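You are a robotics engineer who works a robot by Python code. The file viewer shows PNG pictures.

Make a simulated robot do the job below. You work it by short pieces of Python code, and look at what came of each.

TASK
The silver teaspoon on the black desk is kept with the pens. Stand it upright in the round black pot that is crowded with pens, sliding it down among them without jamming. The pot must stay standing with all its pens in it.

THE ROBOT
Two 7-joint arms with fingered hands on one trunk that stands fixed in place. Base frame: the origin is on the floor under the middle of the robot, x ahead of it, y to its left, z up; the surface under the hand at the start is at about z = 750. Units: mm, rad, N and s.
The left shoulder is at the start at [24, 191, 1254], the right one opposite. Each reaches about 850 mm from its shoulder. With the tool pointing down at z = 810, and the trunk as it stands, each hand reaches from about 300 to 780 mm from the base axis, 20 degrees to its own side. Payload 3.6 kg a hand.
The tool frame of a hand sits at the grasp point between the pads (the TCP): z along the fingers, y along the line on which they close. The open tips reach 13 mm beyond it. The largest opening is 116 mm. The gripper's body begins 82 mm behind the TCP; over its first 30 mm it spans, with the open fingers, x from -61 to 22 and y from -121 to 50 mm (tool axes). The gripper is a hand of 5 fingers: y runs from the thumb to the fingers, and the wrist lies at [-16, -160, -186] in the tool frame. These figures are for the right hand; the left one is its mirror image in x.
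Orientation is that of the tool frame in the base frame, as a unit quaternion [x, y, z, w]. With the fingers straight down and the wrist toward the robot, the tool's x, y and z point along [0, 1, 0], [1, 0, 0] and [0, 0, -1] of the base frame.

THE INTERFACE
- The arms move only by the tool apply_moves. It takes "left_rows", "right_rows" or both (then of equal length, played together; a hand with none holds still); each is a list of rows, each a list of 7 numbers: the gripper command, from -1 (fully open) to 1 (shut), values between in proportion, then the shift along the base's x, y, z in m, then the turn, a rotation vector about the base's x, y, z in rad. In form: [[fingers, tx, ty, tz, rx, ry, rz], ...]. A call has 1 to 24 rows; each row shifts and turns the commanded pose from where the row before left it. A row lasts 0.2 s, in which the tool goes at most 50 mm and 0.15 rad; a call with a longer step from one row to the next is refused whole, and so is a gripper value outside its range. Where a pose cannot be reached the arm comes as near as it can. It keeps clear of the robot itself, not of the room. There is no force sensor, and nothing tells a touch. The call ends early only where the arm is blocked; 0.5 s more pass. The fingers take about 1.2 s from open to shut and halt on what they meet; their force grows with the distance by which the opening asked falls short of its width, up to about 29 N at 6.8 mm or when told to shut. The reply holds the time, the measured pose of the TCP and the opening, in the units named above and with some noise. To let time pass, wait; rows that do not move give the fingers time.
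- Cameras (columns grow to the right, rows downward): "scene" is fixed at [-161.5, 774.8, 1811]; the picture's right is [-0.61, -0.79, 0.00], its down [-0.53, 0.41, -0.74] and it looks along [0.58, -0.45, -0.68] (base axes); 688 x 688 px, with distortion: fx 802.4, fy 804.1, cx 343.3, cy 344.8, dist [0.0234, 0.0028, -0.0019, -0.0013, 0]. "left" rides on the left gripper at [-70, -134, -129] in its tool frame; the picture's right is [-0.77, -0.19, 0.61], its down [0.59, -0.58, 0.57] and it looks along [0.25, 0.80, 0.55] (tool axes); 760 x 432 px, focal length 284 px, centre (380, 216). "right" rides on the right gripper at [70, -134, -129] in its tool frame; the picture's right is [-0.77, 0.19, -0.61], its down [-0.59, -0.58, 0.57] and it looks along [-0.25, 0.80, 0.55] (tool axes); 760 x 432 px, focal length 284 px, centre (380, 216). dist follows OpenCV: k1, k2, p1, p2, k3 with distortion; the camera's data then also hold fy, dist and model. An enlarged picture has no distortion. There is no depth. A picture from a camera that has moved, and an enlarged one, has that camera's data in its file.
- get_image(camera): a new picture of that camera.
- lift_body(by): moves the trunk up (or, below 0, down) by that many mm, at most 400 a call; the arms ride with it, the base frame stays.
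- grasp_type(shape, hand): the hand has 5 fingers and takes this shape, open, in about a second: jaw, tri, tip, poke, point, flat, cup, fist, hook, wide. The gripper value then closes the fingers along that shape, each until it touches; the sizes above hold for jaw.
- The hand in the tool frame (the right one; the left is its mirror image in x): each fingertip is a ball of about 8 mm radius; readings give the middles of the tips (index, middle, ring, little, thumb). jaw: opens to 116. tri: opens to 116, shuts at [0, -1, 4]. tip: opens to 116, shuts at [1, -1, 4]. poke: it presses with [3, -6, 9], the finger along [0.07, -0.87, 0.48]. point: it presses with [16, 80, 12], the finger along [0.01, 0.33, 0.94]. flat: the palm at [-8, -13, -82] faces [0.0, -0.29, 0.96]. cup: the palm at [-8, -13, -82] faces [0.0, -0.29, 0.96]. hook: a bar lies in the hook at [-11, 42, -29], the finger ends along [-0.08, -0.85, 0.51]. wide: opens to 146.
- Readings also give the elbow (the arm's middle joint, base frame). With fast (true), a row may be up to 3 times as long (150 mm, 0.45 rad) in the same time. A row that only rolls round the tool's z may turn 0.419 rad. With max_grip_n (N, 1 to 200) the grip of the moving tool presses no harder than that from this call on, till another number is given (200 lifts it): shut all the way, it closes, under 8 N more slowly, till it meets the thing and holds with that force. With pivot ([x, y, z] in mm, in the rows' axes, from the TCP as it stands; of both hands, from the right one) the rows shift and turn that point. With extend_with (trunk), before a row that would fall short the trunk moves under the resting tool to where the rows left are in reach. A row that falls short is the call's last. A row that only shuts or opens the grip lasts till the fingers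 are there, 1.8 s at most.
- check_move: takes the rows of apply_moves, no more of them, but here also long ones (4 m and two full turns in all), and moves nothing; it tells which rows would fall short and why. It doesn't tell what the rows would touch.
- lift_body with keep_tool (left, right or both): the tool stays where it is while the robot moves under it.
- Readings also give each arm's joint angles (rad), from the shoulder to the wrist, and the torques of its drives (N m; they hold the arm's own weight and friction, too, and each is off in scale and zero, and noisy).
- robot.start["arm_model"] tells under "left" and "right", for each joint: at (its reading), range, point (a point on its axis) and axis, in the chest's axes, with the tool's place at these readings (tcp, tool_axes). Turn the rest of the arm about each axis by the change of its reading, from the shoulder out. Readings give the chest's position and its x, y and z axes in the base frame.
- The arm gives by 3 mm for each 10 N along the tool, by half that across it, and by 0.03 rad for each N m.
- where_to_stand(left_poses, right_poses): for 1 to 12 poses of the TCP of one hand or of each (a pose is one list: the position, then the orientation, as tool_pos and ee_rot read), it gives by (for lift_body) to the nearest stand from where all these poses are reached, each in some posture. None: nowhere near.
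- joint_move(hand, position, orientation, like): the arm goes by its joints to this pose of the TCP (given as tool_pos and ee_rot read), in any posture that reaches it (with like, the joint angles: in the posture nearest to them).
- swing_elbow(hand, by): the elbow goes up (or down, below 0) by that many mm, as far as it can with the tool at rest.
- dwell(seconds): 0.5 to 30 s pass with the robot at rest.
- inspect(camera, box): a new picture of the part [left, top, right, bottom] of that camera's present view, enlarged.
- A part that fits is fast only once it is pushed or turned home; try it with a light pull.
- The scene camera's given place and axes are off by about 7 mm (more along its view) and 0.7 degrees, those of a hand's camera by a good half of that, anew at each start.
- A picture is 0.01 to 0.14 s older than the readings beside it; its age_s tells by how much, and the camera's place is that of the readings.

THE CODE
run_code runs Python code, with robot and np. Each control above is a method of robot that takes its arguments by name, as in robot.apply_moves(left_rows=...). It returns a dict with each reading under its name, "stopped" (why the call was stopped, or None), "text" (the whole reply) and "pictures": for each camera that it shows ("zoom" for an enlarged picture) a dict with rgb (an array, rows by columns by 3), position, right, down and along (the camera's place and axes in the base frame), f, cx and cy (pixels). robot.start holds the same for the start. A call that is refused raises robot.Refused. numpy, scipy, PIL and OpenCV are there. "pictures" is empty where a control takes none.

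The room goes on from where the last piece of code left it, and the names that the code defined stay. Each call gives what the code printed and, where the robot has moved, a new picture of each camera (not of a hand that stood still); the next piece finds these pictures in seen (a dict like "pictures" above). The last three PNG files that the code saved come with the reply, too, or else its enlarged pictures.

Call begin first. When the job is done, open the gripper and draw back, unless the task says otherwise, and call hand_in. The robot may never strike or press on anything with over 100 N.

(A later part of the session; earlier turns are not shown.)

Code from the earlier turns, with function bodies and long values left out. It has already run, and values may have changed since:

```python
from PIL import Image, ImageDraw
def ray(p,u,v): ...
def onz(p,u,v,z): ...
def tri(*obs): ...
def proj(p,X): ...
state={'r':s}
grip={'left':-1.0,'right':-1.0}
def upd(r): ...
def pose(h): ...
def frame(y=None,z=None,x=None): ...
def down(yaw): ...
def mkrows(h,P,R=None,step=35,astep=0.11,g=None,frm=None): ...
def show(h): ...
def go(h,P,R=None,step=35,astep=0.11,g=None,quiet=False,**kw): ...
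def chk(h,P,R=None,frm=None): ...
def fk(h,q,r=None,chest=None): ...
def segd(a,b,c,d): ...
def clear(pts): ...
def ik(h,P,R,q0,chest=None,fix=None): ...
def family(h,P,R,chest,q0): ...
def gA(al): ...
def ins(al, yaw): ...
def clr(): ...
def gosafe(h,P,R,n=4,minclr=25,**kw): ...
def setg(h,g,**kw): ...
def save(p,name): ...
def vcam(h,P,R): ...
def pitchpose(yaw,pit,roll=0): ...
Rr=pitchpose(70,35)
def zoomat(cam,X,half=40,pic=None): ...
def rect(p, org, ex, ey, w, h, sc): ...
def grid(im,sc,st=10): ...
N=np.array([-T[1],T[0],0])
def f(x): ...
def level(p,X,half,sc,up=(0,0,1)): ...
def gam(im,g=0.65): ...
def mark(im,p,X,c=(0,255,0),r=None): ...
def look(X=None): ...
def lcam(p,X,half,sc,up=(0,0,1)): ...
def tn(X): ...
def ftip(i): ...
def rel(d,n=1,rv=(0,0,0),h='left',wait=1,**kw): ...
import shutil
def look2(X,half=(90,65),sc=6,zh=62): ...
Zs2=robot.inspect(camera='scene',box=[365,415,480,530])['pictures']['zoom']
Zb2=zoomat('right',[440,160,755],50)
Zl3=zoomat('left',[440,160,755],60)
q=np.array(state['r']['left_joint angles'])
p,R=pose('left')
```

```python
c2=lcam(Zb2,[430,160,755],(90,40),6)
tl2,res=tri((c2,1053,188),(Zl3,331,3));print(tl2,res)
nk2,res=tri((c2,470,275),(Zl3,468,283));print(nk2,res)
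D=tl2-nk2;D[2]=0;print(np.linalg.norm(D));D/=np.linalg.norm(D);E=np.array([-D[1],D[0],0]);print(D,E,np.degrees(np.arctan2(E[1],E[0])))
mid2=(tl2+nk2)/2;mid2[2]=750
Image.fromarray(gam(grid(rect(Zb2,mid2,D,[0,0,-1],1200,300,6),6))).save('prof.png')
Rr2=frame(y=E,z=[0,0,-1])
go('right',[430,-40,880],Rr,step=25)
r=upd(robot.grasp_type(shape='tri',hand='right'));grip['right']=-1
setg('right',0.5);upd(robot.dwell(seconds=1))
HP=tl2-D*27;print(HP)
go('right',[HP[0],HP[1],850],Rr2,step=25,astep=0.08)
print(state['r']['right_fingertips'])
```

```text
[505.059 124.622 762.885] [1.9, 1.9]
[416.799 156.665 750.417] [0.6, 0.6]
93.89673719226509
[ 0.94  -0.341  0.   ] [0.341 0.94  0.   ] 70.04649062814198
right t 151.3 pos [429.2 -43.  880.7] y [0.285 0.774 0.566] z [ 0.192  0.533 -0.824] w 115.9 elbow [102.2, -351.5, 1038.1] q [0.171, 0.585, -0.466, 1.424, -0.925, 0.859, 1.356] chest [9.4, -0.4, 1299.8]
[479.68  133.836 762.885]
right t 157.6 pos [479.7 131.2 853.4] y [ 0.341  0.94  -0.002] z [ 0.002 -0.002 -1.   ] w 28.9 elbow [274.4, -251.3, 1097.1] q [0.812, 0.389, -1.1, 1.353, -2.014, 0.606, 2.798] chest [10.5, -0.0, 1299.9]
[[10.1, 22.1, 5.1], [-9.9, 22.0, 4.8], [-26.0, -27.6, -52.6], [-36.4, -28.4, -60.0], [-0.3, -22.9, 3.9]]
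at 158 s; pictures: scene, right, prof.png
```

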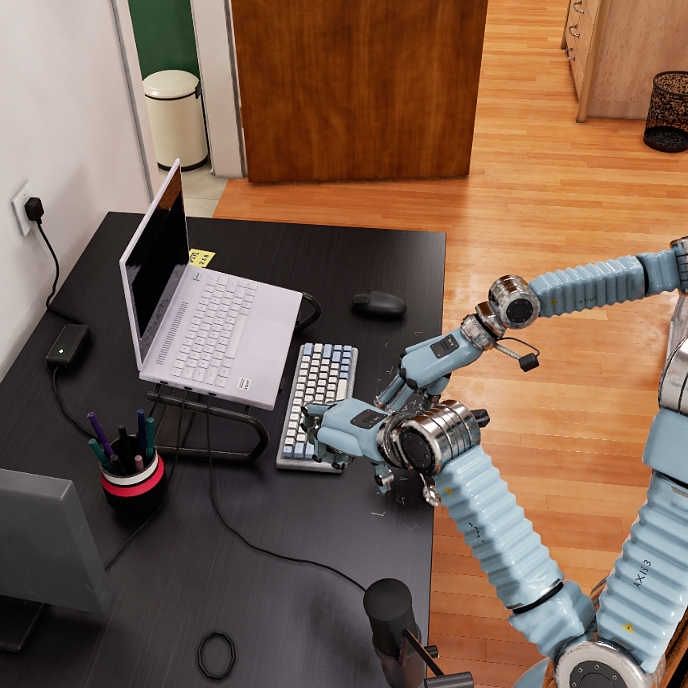

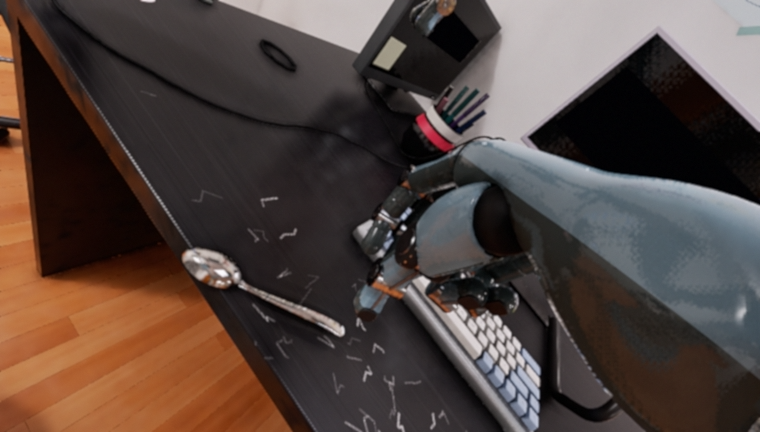

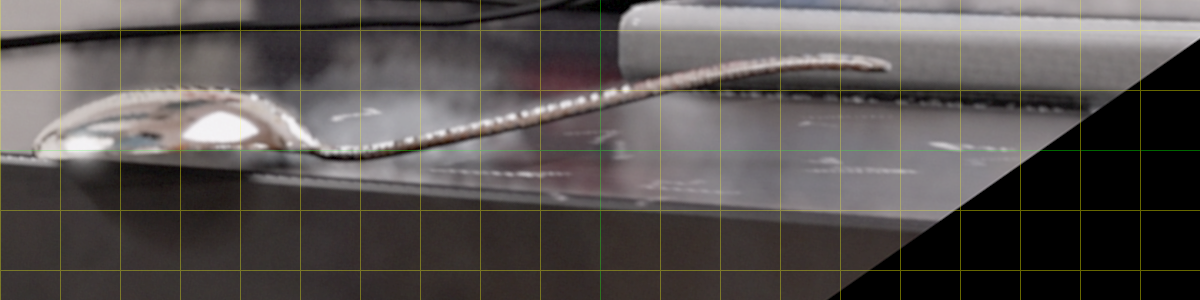

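```python
gosafe('left',[425,280,900],pitchpose(5,12),n=3,step=20,astep=0.06,minclr=40)
if clr()<70:
    r=upd(robot.swing_elbow(hand='left',by=-30));show('left');print(clr())
gosafe('left',[420,275,825],pitchpose(5,32),n=3,step=20,astep=0.06,minclr=40)
```

```text
1 [409.  314.5 938.1] elbow [-35.4, 298.3, 1009.9] clr 91
2 [416.6 297.2 920.3] elbow [-45.3, 279.9, 1006.8] clr 100
3 [424.7 278.6 902.2] elbow [-57.5, 259.6, 1009.4] clr 103
left t 160.1 pos [424.7 278.6 902.2] y [0.974 0.088 0.208] z [ 0.208  0.018 -0.978] w 115.8 elbow [-57.5, 259.6, 1009.4] q [-0.323, 0.222, 0.082, 2.159, 0.19, -0.775, 0.082] chest [10.1, -1.2, 1300.7]
1 [420.7 277.4 877.3] elbow [-77.6, 259.6, 1013.5] clr 88
2 [423.2 275.9 851.2] elbow [-80.8, 247.9, 1014.0] clr 81
3 [419.2 275.7 823.7] elbow [-79.8, 239.6, 1008.6] clr 83
left t 162.6 pos [419.2 275.7 823.7] y [0.841 0.073 0.537] z [ 0.535  0.046 -0.844] w 115.8 elbow [-79.8, 239.6, 1008.6] q [-0.398, 0.164, -0.005, 1.672, 0.094, 0.147, 0.087] chest [10.0, -0.8, 1300.6]
at 163 s; pictures: scene, left
```

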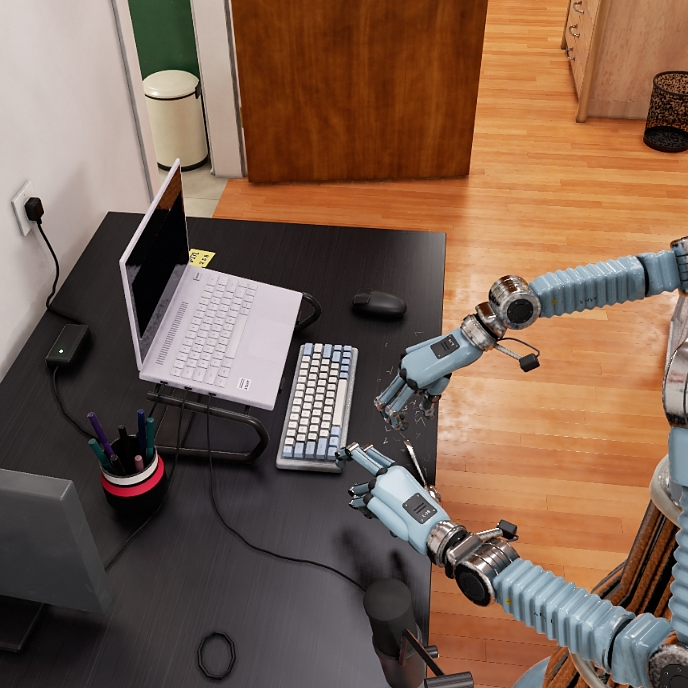

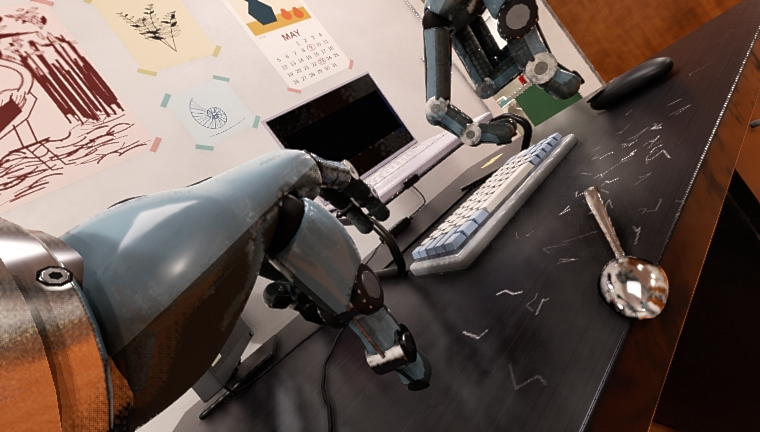

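```python
a=np.radians(7)
Rr3=frame(y=E,z=np.array([0,0,-np.cos(a)])+np.sin(a)*D);print(Rr3.as_matrix())
GR=np.array([0,-0.4,4.5])
HP=tl2-D*26;HP[2]=764
PR=HP-Rr3.apply(GR)
go('right',PR+[0,0,45],Rr3,step=15,astep=0.05)
go('right',PR+[0,0,13],Rr3,step=8);upd(robot.dwell(seconds=0.7));show('right')
def look3(X,zl=40,zr=60,half=(55,35),sc=10):
    a=zoomat('left',X,zl);b=zoomat('right',X,zr)
    Image.fromarray(gam(grid(level(a,X,half,sc),sc))).save('l.png')
    Image.fromarray(gam(grid(level(b,X,half,sc),sc))).save('r.png')
    return lcam(a,X,half,sc),lcam(b,X,half,sc)
cl,cr=look3(HP)
p,R=pose('right');print([p+R.apply(t) for t in np.array(state['r']['right_fingertips'])[[0,1,4]]])
```

```text
[[-0.933  0.341  0.115]
 [ 0.339  0.94  -0.042]
 [-0.122 -0.    -0.993]]
right t 163.6 pos [480.3 134.4 811.7] y [0.338 0.941 0.002] z [ 0.111 -0.038 -0.993] w 28.9 elbow [245.9, -234.9, 1070.8] q [0.695, 0.3, -1.033, 1.285, -2.213, 0.569, 2.717] chest [9.1, -1.3, 1299.1]
right t 164.8 pos [481.3 136.9 781.1] y [ 0.345  0.939 -0.002] z [ 0.116 -0.045 -0.992] w 28.9 elbow [242.4, -217.8, 1064.8] q [0.684, 0.25, -1.054, 1.157, -2.168, 0.492, 2.63] chest [9.1, -1.4, 1299.1]
right t 165.5 pos [481.7 136.9 780.6] y [ 0.345  0.939 -0.002] z [ 0.116 -0.045 -0.992] w 28.9 elbow [238.7, -220.0, 1066.4] q [0.686, 0.248, -1.054, 1.154, -2.164, 0.492, 2.627] chest [9.2, -1.3, 1299.1]
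[array([480.513, 160.869, 774.237]), array([499.071, 153.943, 777.016]), array([474.524, 115.13 , 776.819])]
at 165 s; pictures: scene, right, l.png, r.png
```

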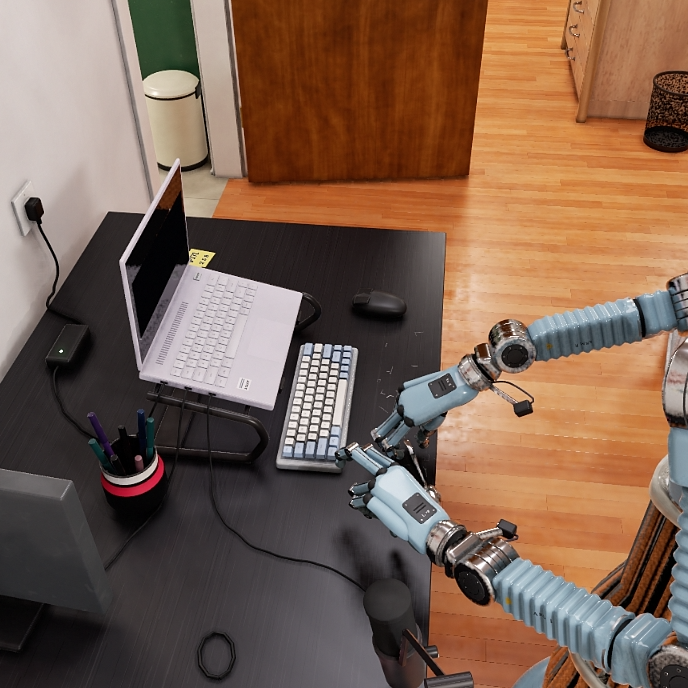

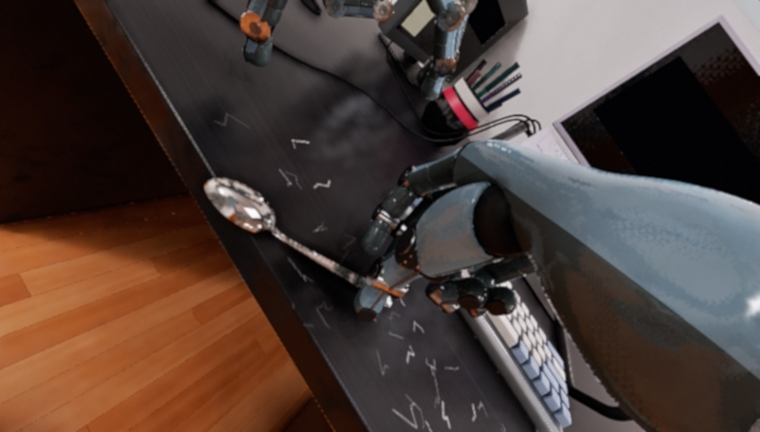

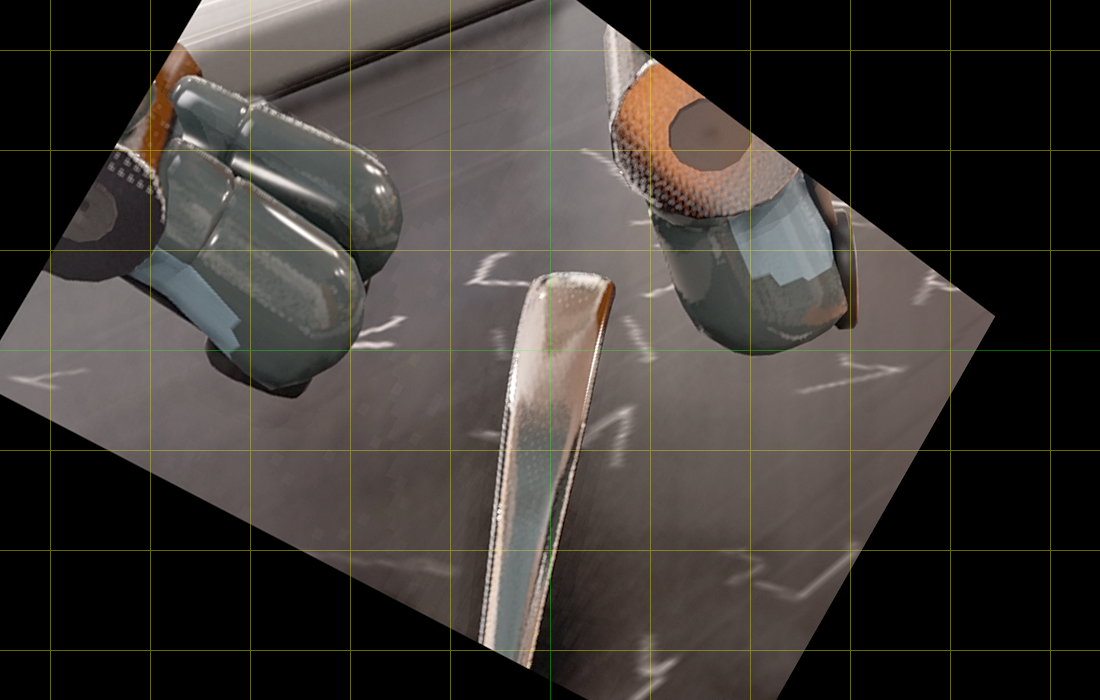

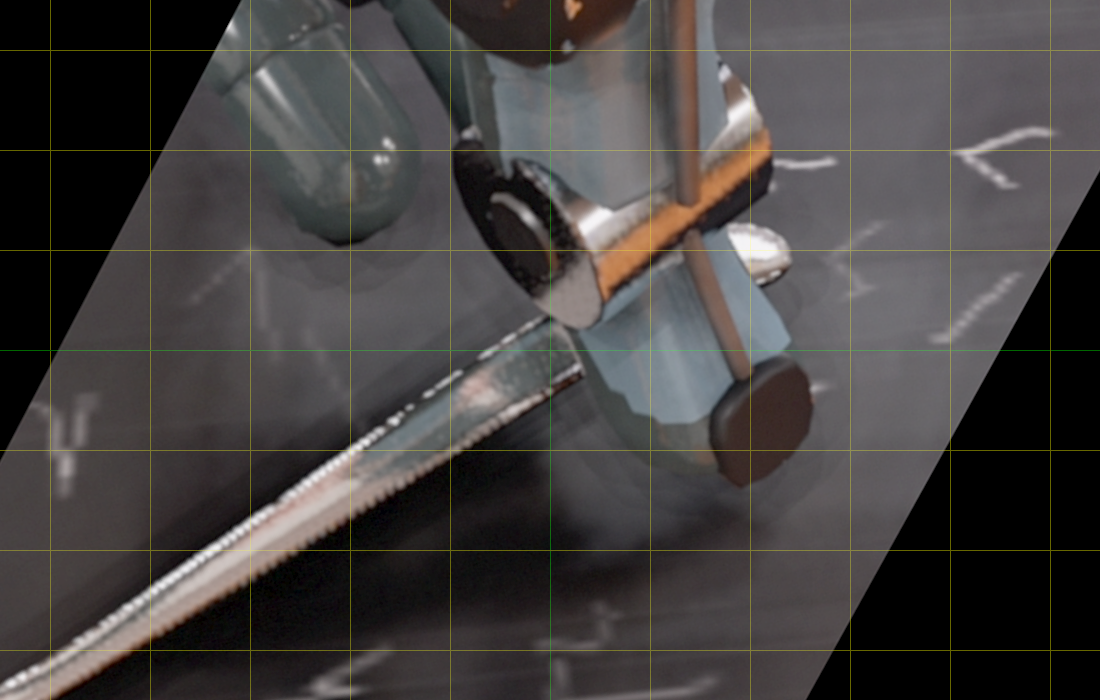

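```python
def de(X): X=np.array(X)-HP;return np.array([X@D,X@E,X[2]])
for nm,a,b in (('index',(290,312),(348,165)),('thumb',(760,265),(685,385)),('tail',(573,277),(789,252))):
    X,res=tri((cl,*a),(cr,*b));print(nm,de(X),res)
p,R=pose('right');print([de(p+R.apply(t)) for t in np.array(state['r']['right_fingertips'])[[0,1,4]]])
# handle centre line: intersect planes from both views
def plane(c,a,b):
    o,d1=ray(c,*a);d2=ray(c,*b)[1];n=np.cross(d1,d2);return o,n/np.linalg.norm(n)
o1,n1=plane(cl,(556,370),(520,560))
for uv in ((560,345),(480,392),(400,447),(300,510),(200,570)):
    o,d=ray(cr,*uv);t=(o1-o)@n1/(d@n1);print(uv,de(o+t*d))
```

```text
index [-7.66  25.728  7.669] [2.1, 2.1]
thumb [  1.248 -20.429   9.688] [0.3, 0.3]
tail [32.085  1.527 -3.31 ] [0.5, 0.5]
[array([-9.442, 25.695, 10.237]), array([10.366, 25.517, 13.016]), array([  0.538, -19.342,  12.819])]
(560, 345) [ 0.4   -1.193  1.34 ]
(480, 392) [-9.133 -1.391 -0.013]
(400, 447) [-18.312  -1.355  -2.609]
(300, 510) [-29.528  -1.472  -4.856]
(200, 570) [-40.367  -1.668  -6.555]
at 165 s; pictures: none, as the robot has not moved
```

```python
rel(-E*3,n=2,h='right',wait=0)
rel([0,0,-12.3],n=5,h='right',wait=4)
cl,cr=look3(HP)
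p,R=pose('right');print([de(p+R.apply(t)) for t in np.array(state['r']['right_fingertips'])[[0,1,4]]])
```

```text
right t 166.1 pos [480.2 133.6 781.9] y [ 0.347  0.938 -0.002] z [ 0.116 -0.045 -0.992] w 28.9 elbow [241.6, -223.1, 1063.8] q [0.677, 0.258, -1.051, 1.175, -2.178, 0.497, 2.637] chest [9.2, -1.3, 1299.1]
right t 168.0 pos [479.8 130.9 769.9] y [ 0.349  0.937 -0.002] z [ 0.116 -0.045 -0.992] w 28.9 elbow [238.8, -220.8, 1058.8] q [0.675, 0.244, -1.063, 1.121, -2.126, 0.463, 2.576] chest [9.2, -1.3, 1299.1]
[array([-9.085, 19.448, -0.458]), array([10.722, 19.184,  2.322]), array([  0.702, -25.632,   2.113])]
at 168 s; pictures: scene, right, l.png, r.png
```

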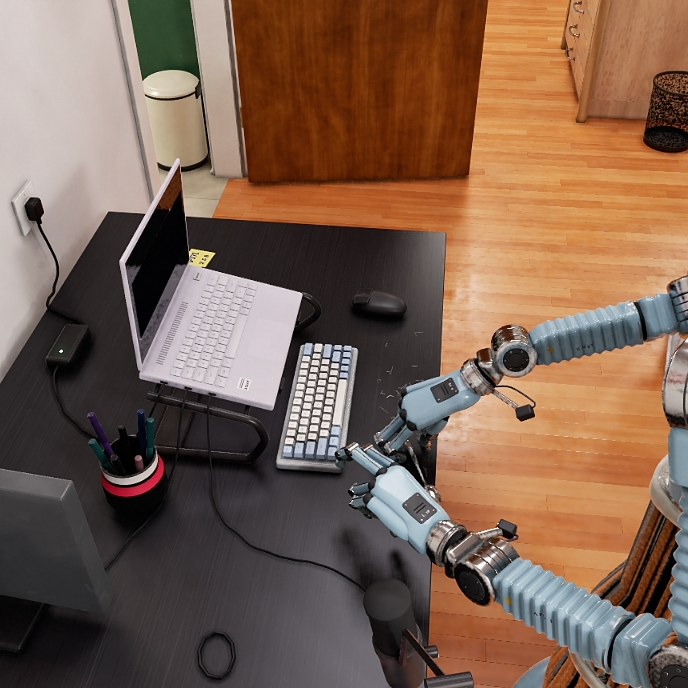

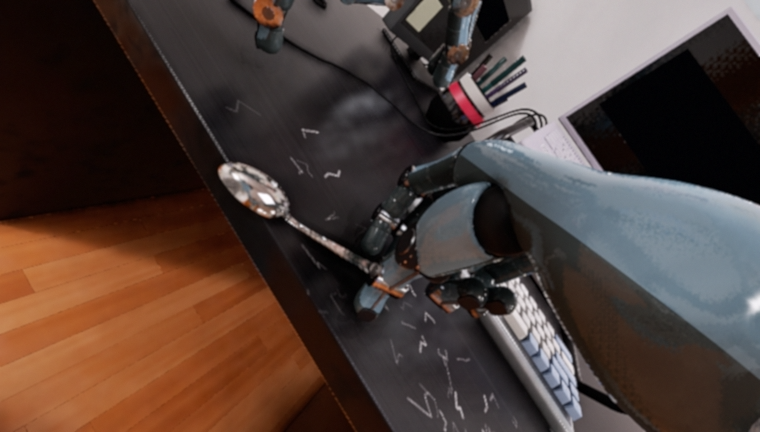

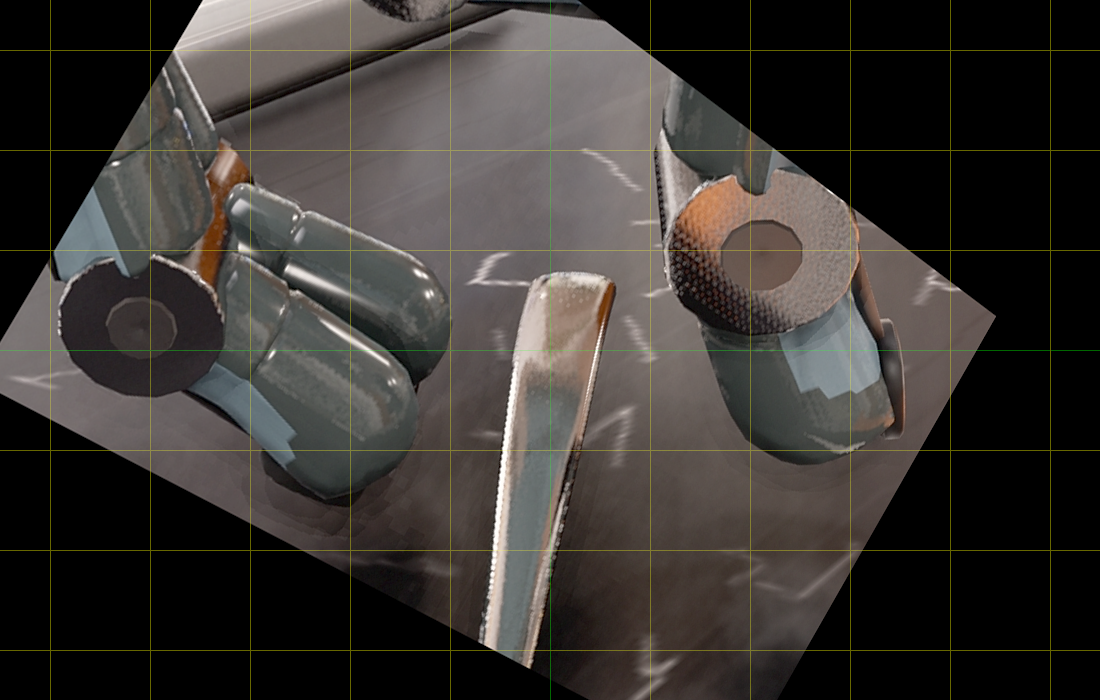

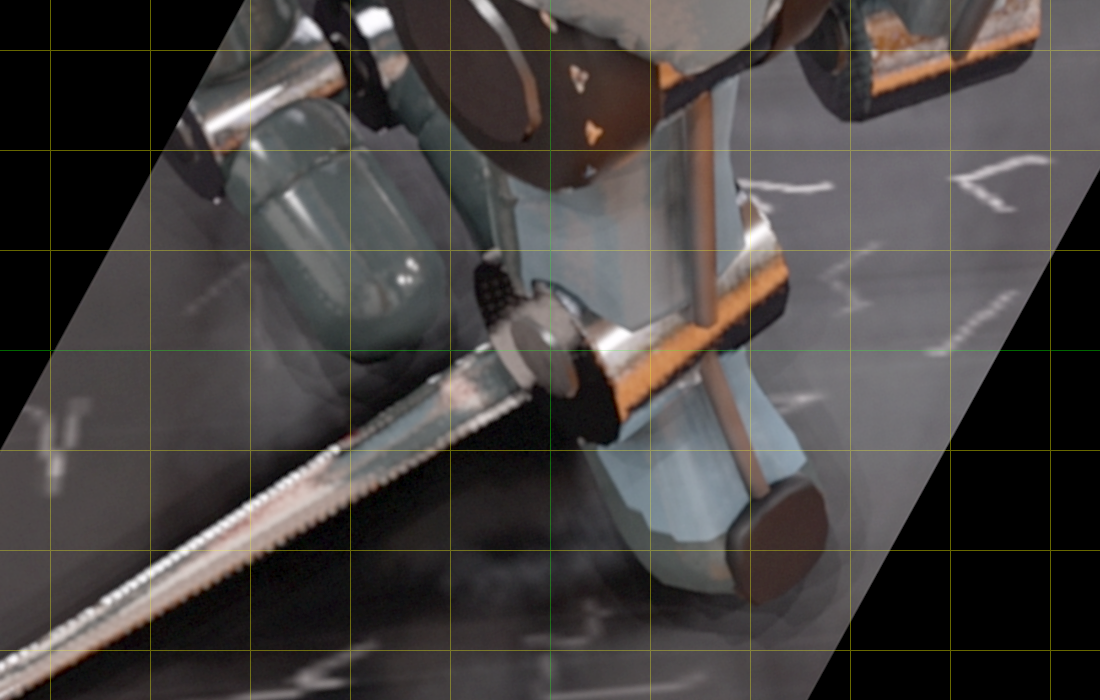

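```python
rel(E*2.5,n=3,h='right',wait=4)
cl,cr=look3(HP);shutil.copy('l.png','l_before.png')
```

```text
right t 169.5 pos [479.2 134.3 769.1] y [ 0.349  0.937 -0.002] z [ 0.116 -0.045 -0.992] w 28.9 elbow [242.6, -216.3, 1062.8] q [0.681, 0.234, -1.063, 1.105, -2.121, 0.461, 2.571] chest [9.2, -1.3, 1299.1]
at 170 s; pictures: scene, l.png, r.png, l_before.png
```

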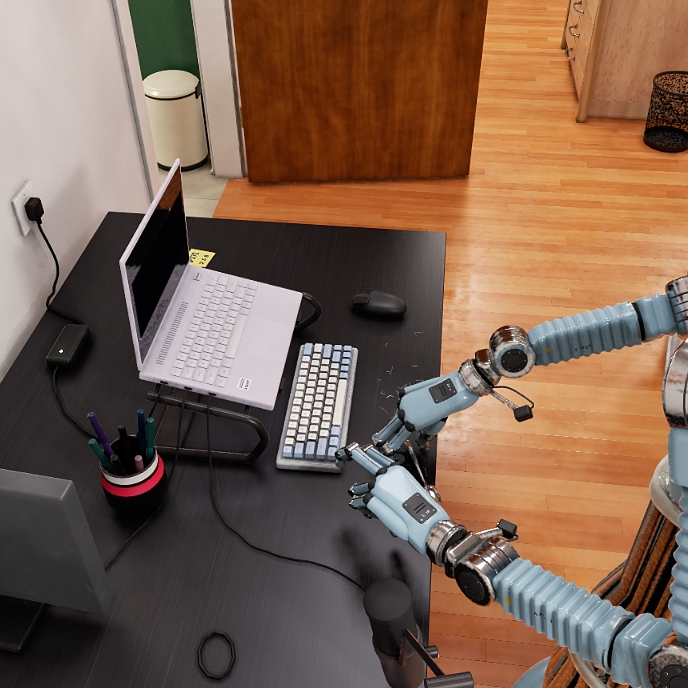

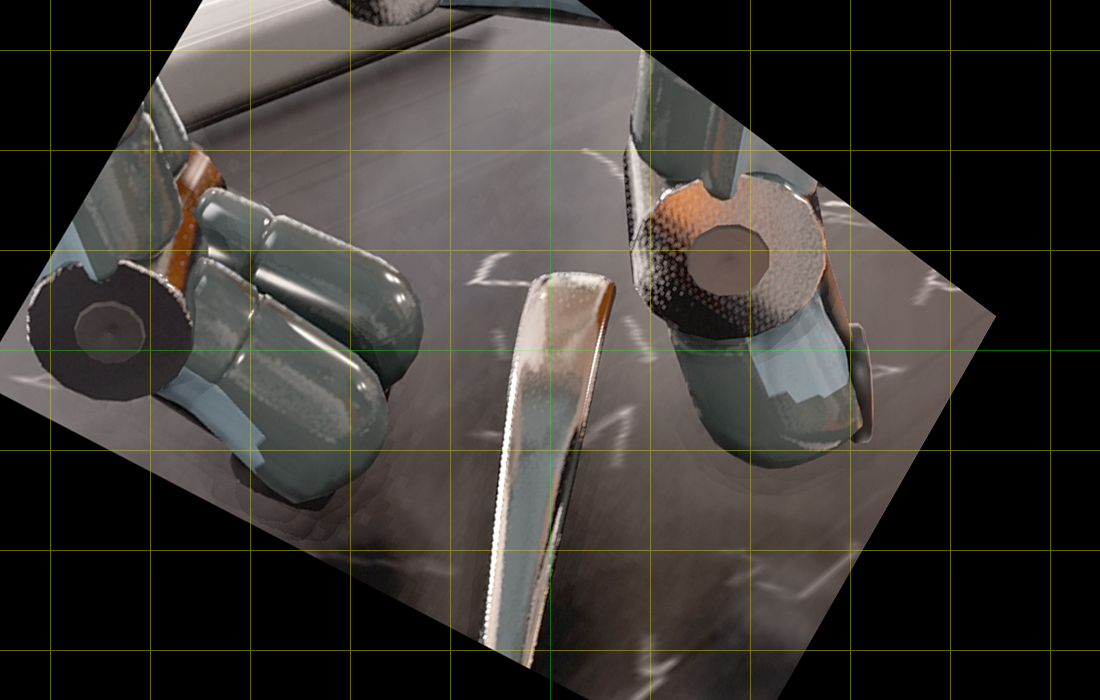

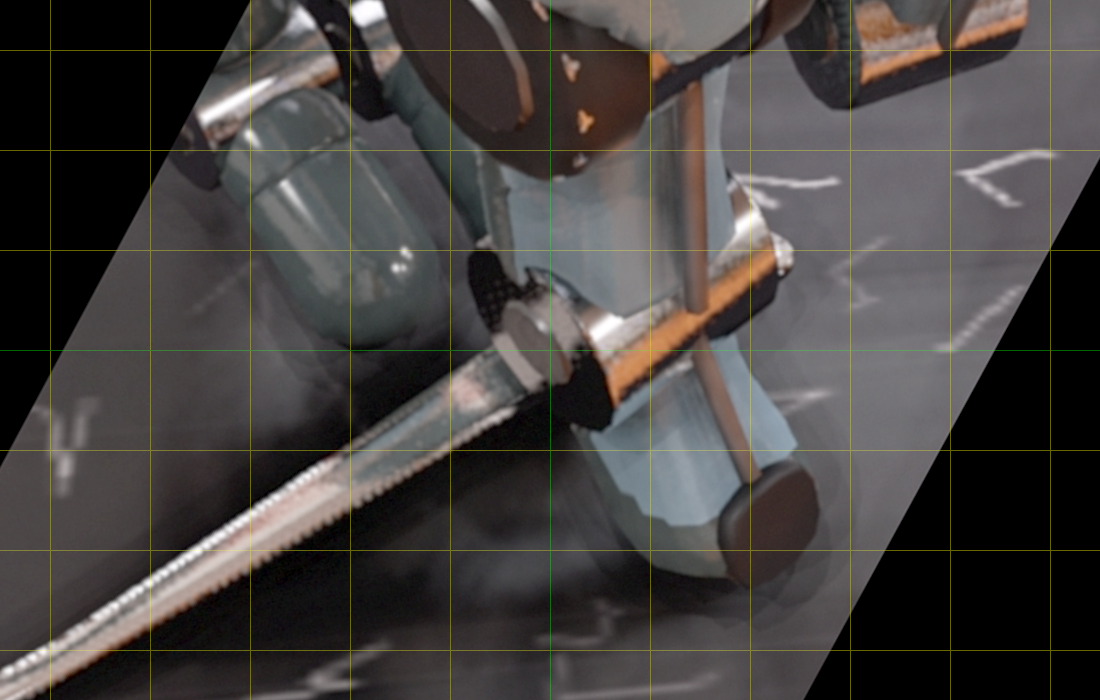

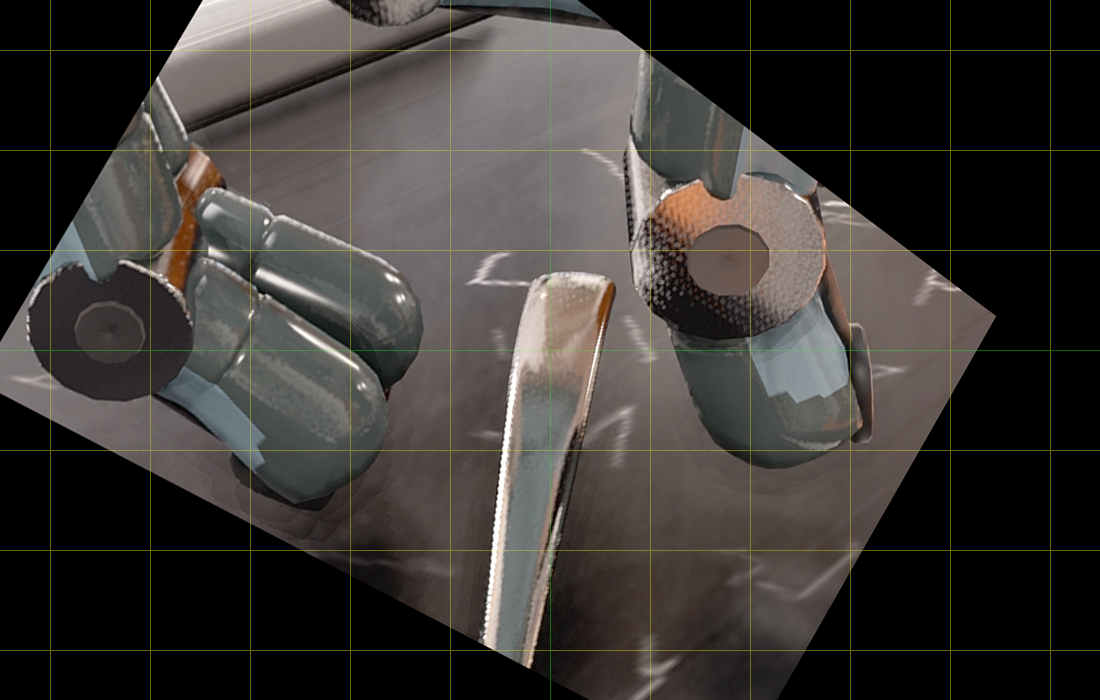

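```python
r=setg('right',1.0,max_grip_n=5);show('right')
upd(robot.dwell(seconds=1.5));show('right');print(state['r']['right_fingertips'])
cl,cr=look3(HP-D*15,zl=55,zr=90,half=(75,45),sc=7)
```

```text
right t 171.0 pos [479.2 134.1 769. ] y [ 0.349  0.937 -0.002] z [ 0.116 -0.045 -0.992] w 5.1 elbow [242.6, -216.3, 1062.8] q [0.681, 0.236, -1.063, 1.105, -2.121, 0.461, 2.571] chest [9.2, -1.3, 1299.1]
right t 172.5 pos [479.2 134.2 769. ] y [ 0.349  0.937 -0.002] z [ 0.116 -0.045 -0.992] w 5.1 elbow [242.6, -216.3, 1062.8] q [0.681, 0.236, -1.063, 1.105, -2.121, 0.461, 2.571] chest [9.2, -1.3, 1299.1]
[[9.7, 5.9, 4.7], [-9.2, 8.7, 4.9], [-26.1, -25.7, -63.1], [-38.1, -27.5, -70.4], [0.7, -13.6, 3.3]]
at 173 s; pictures: scene, right, l.png, r.png
```

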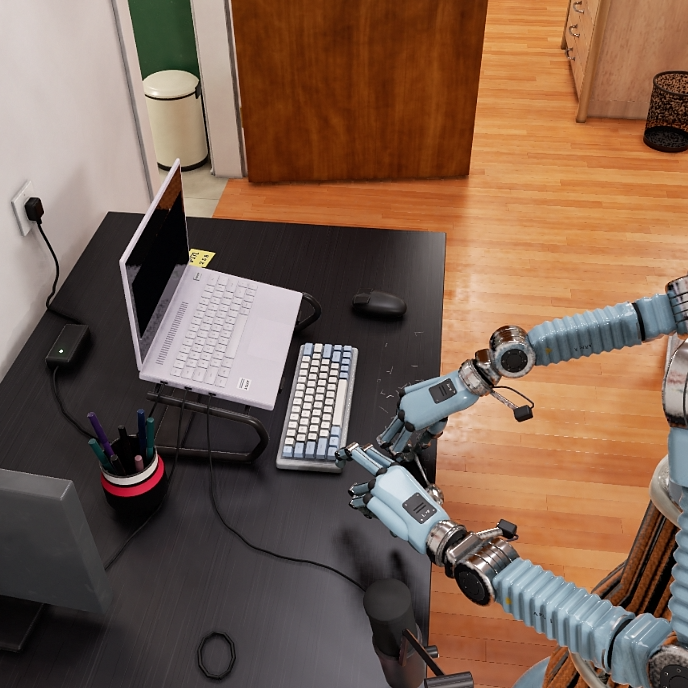

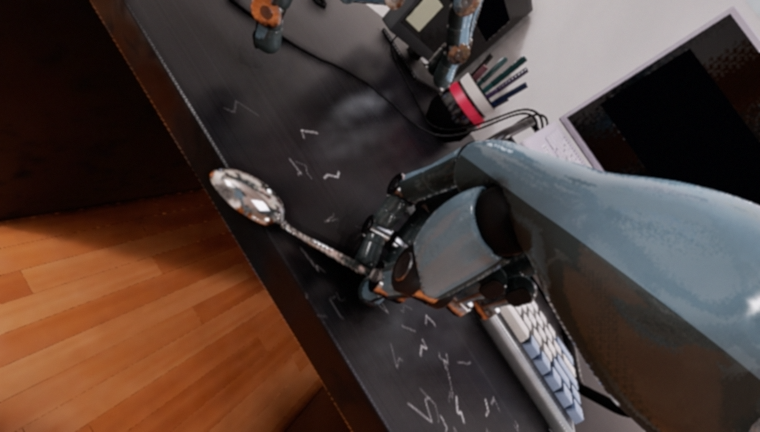

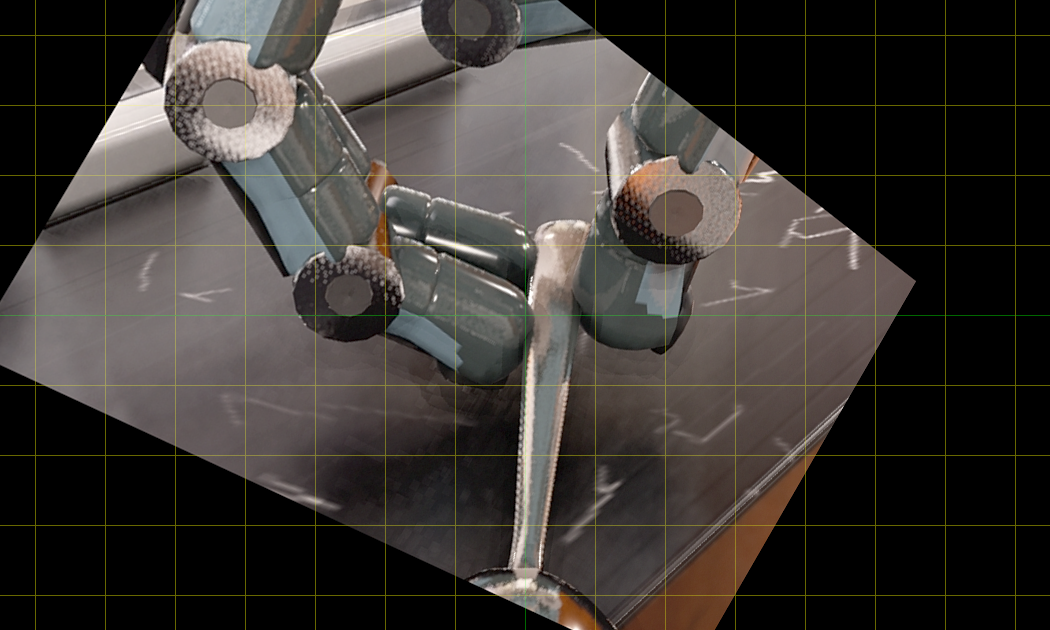

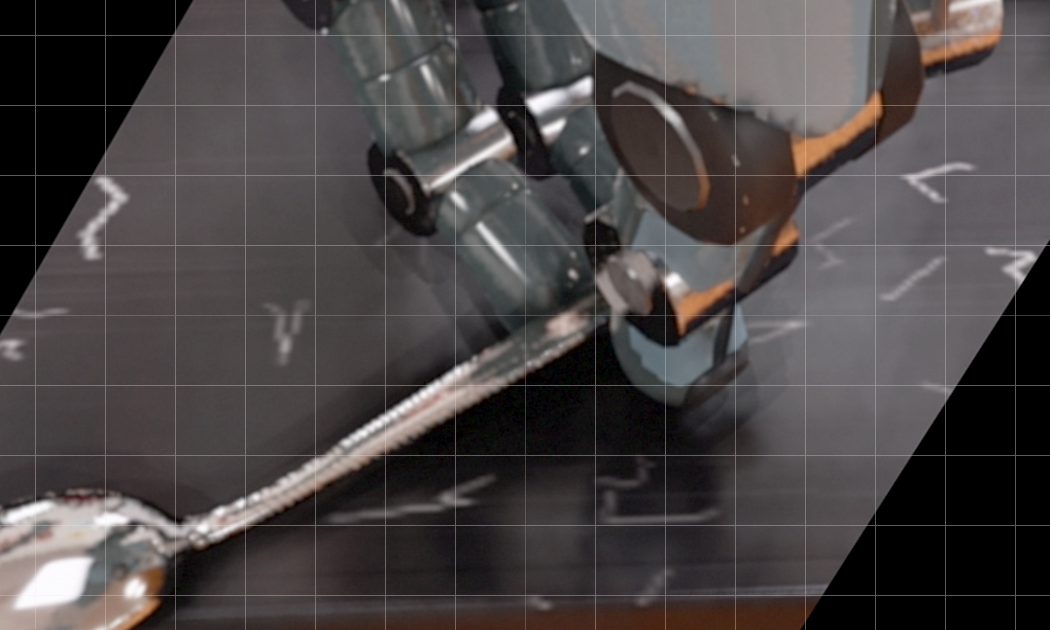

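```python
rel(N*25+[0,0,1.5],n=12,h='right',wait=1)
rel(N*30,n=12,h='right',wait=3)
print(state['r']['right_fingertips'])
p,R=pose('right')
cl,cr=look3(p-D*45+[0,0,-8],zl=80,zr=110,half=(90,55),sc=6)
```

```text
right t 175.2 pos [498.  152.2 770.7] y [ 0.349  0.937 -0.002] z [ 0.116 -0.045 -0.992] w 5.1 elbow [248.7, -189.3, 1069.8] q [0.742, 0.159, -1.061, 0.967, -2.025, 0.445, 2.48] chest [9.2, -1.2, 1299.1]
right t 178.3 pos [519.1 174.8 771.3] y [ 0.349  0.937 -0.002] z [ 0.116 -0.045 -0.992] w 5.1 elbow [260.7, -147.1, 1085.4] q [0.817, 0.042, -1.026, 0.742, -1.847, 0.431, 2.274] chest [9.2, -1.2, 1299.1]
[[9.7, 5.9, 4.7], [-10.0, 8.0, 3.5], [-26.1, -25.7, -63.1], [-38.1, -27.5, -70.4], [0.7, -13.6, 3.3]]
at 178 s; pictures: scene, right, l.png, r.png
```

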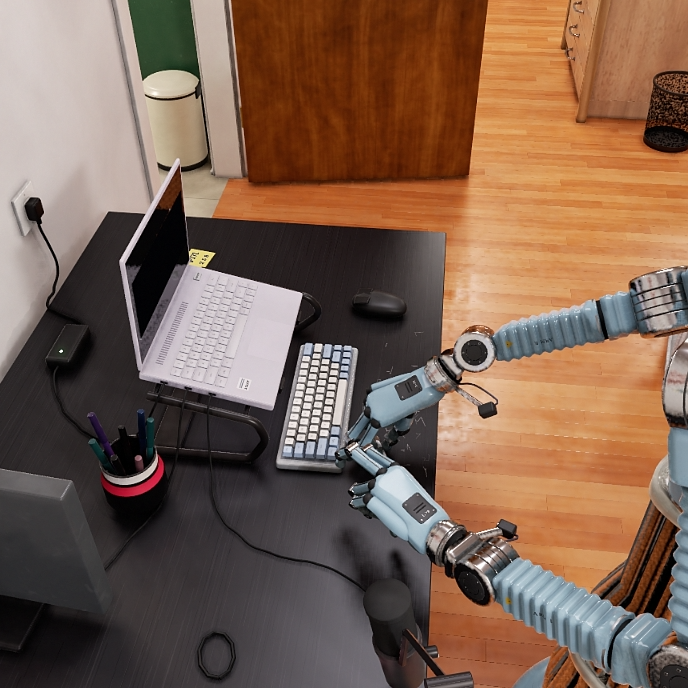

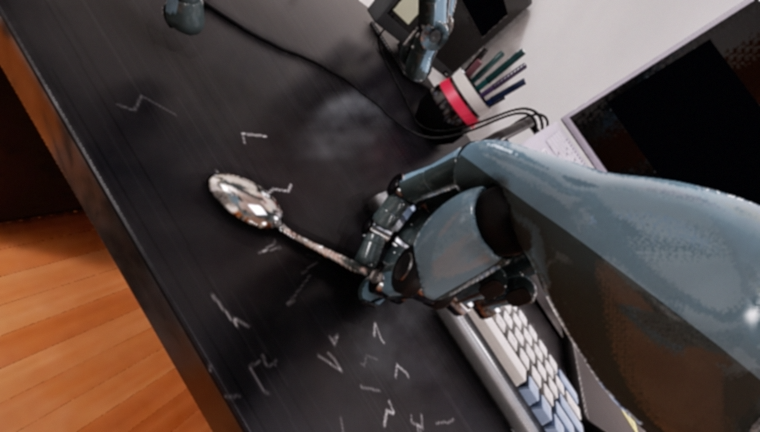

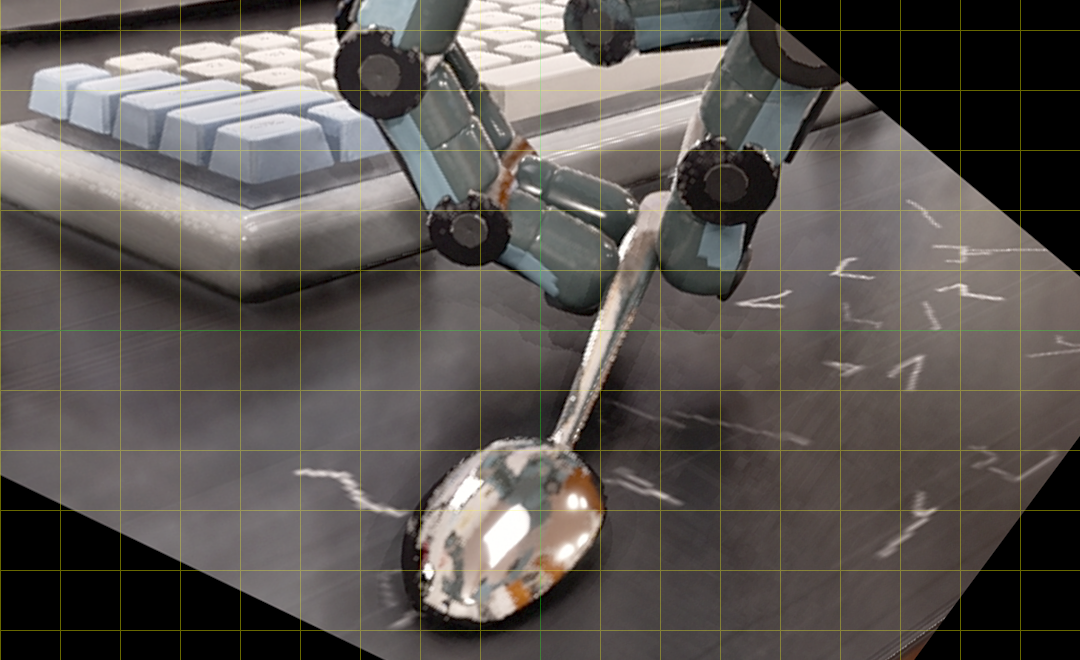

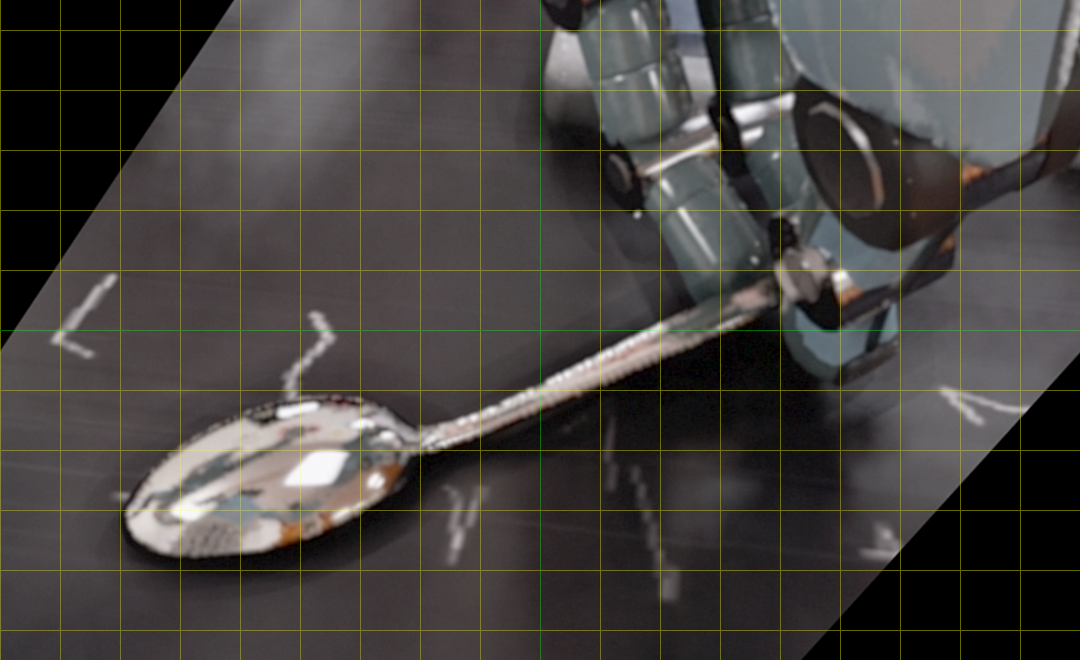

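```python
r=setg('right',1.0,max_grip_n=12);show('right')
upd(robot.dwell(seconds=1.5));show('right');print(state['r']['right_fingertips'])
p,R=pose('right')
cl,cr=look3(p-D*45+[0,0,-8],zl=80,zr=110,half=(90,55),sc=6)
```

```text
right t 179.0 pos [519.  174.7 771.1] y [ 0.349  0.937 -0.002] z [ 0.116 -0.045 -0.992] w 3.6 elbow [260.7, -147.1, 1085.4] q [0.817, 0.042, -1.026, 0.742, -1.847, 0.429, 2.274] chest [9.2, -1.3, 1299.1]
right t 180.5 pos [519.1 174.6 771.2] y [ 0.349  0.937 -0.002] z [ 0.116 -0.045 -0.992] w 3.6 elbow [260.7, -147.1, 1085.4] q [0.817, 0.042, -1.026, 0.742, -1.847, 0.429, 2.274] chest [9.2, -1.2, 1299.1]
[[9.4, 6.3, 3.7], [-8.3, 6.9, 5.7], [-26.2, -25.4, -65.3], [-39.1, -27.1, -71.6], [-0.6, -12.1, 3.1]]
at 180 s; pictures: scene, l.png, r.png
```

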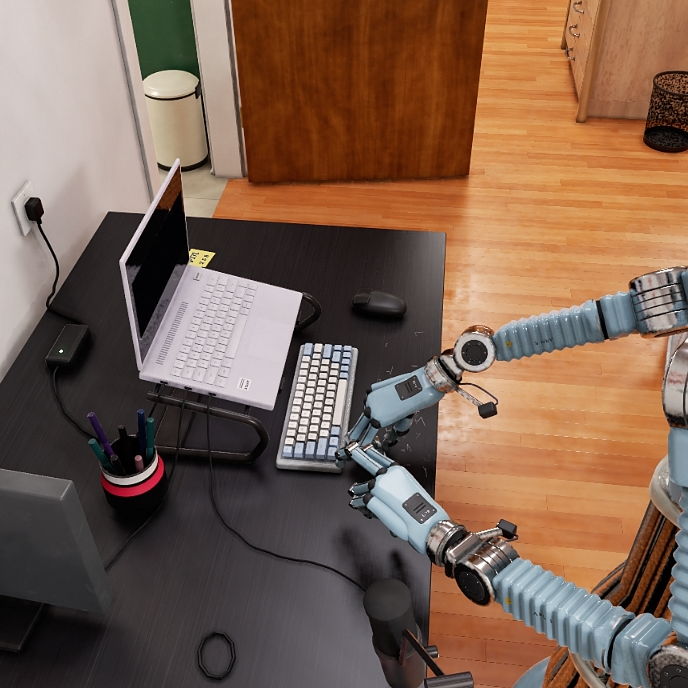

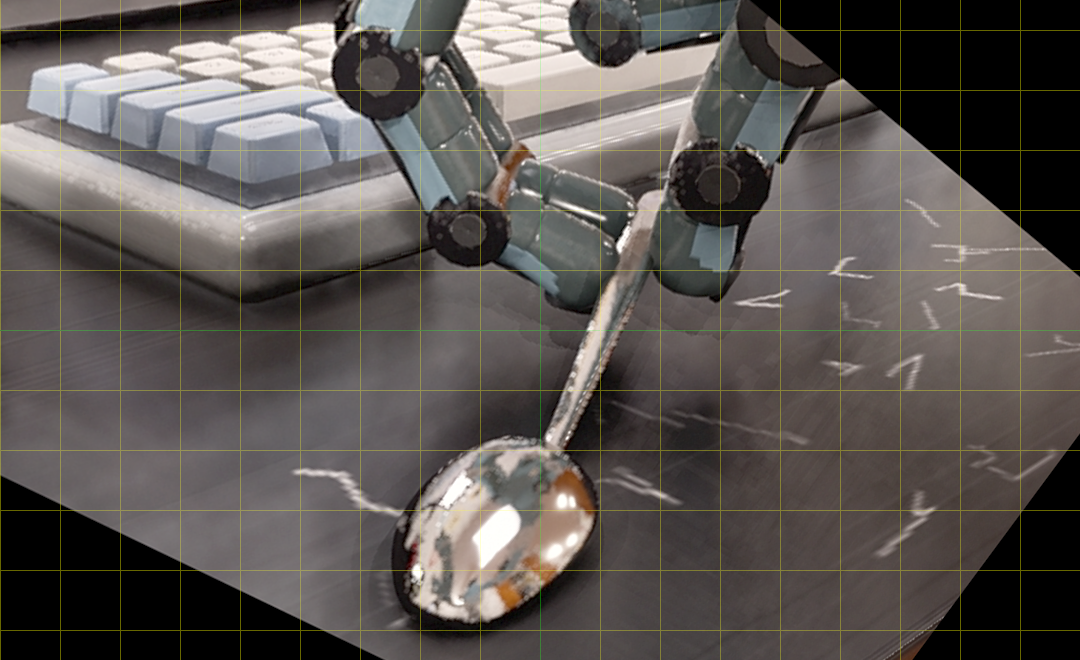

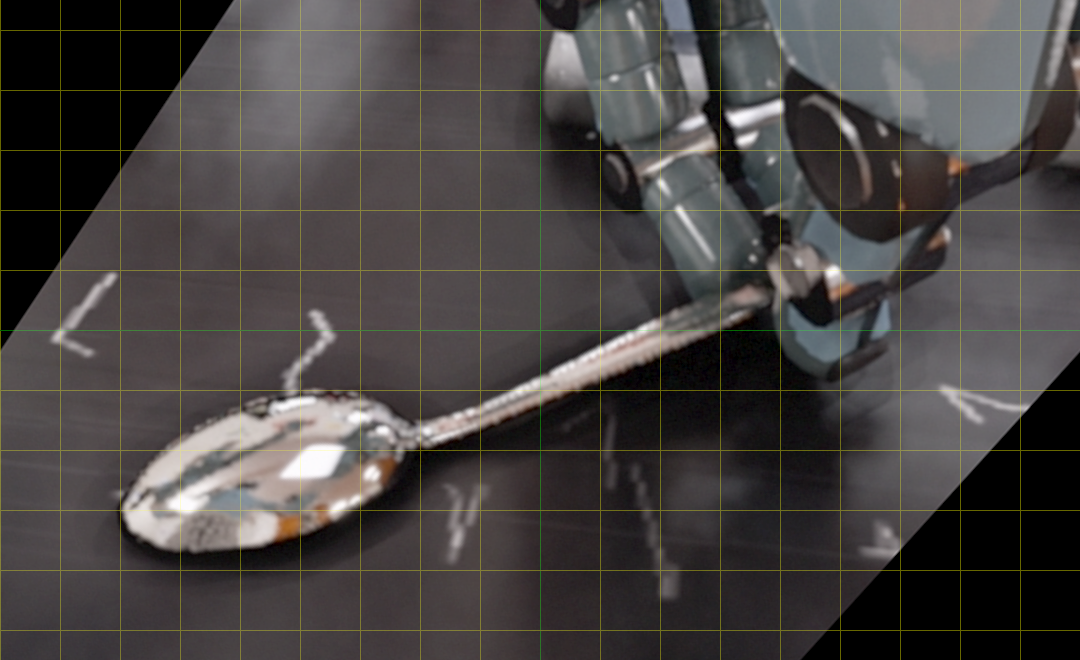

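```python
rel([0,0,20],n=8,h='right',wait=2)
rel(D*12,n=1,h='right',wait=0);rel(-D*12+[0,0,8],n=1,h='right',wait=0);rel([0,0,-8],n=1,h='right',wait=3)
print(state['r']['right_fingertips'])
p,R=pose('right')
cl,cr=look3(p-D*45+[0,0,-8],zl=80,zr=110,half=(90,55),sc=6)
```

```text
right t 182.7 pos [520.3 174.  791.8] y [ 0.349  0.937 -0.002] z [ 0.116 -0.045 -0.992] w 6.3 elbow [269.2, -163.4, 1086.9] q [0.824, 0.094, -1.044, 0.862, -1.958, 0.464, 2.44] chest [9.2, -1.2, 1299.1]
right t 183.4 pos [530.1 170.7 790.8] y [ 0.349  0.937 -0.   ] z [ 0.114 -0.043 -0.993] w 6.0 elbow [270.7, -155.0, 1089.0] q [0.846, 0.072, -1.019, 0.784, -1.864, 0.466, 2.325] chest [9.1, -1.3, 1299.1]
right t 184.1 pos [519.3 175.3 798.2] y [ 0.347  0.938 -0.003] z [ 0.119 -0.048 -0.992] w 5.5 elbow [271.6, -168.5, 1094.1] q [0.845, 0.115, -1.089, 0.894, -1.967, 0.454, 2.506] chest [9.7, 0.2, 1301.7]
right t 185.0 pos [519.5 174.2 790.5] y [ 0.349  0.937 -0.002] z [ 0.116 -0.045 -0.992] w 5.5 elbow [272.6, -163.0, 1090.9] q [0.84, 0.099, -1.084, 0.853, -1.925, 0.442, 2.449] chest [9.7, 0.1, 1301.7]
[[8.2, 0.0, 2.3], [-10.4, -0.8, 2.9], [-25.2, -25.2, -65.4], [-37.9, -27.1, -71.9], [-1.1, -10.9, 1.3]]
at 185 s; pictures: scene, right, l.png, r.png
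```

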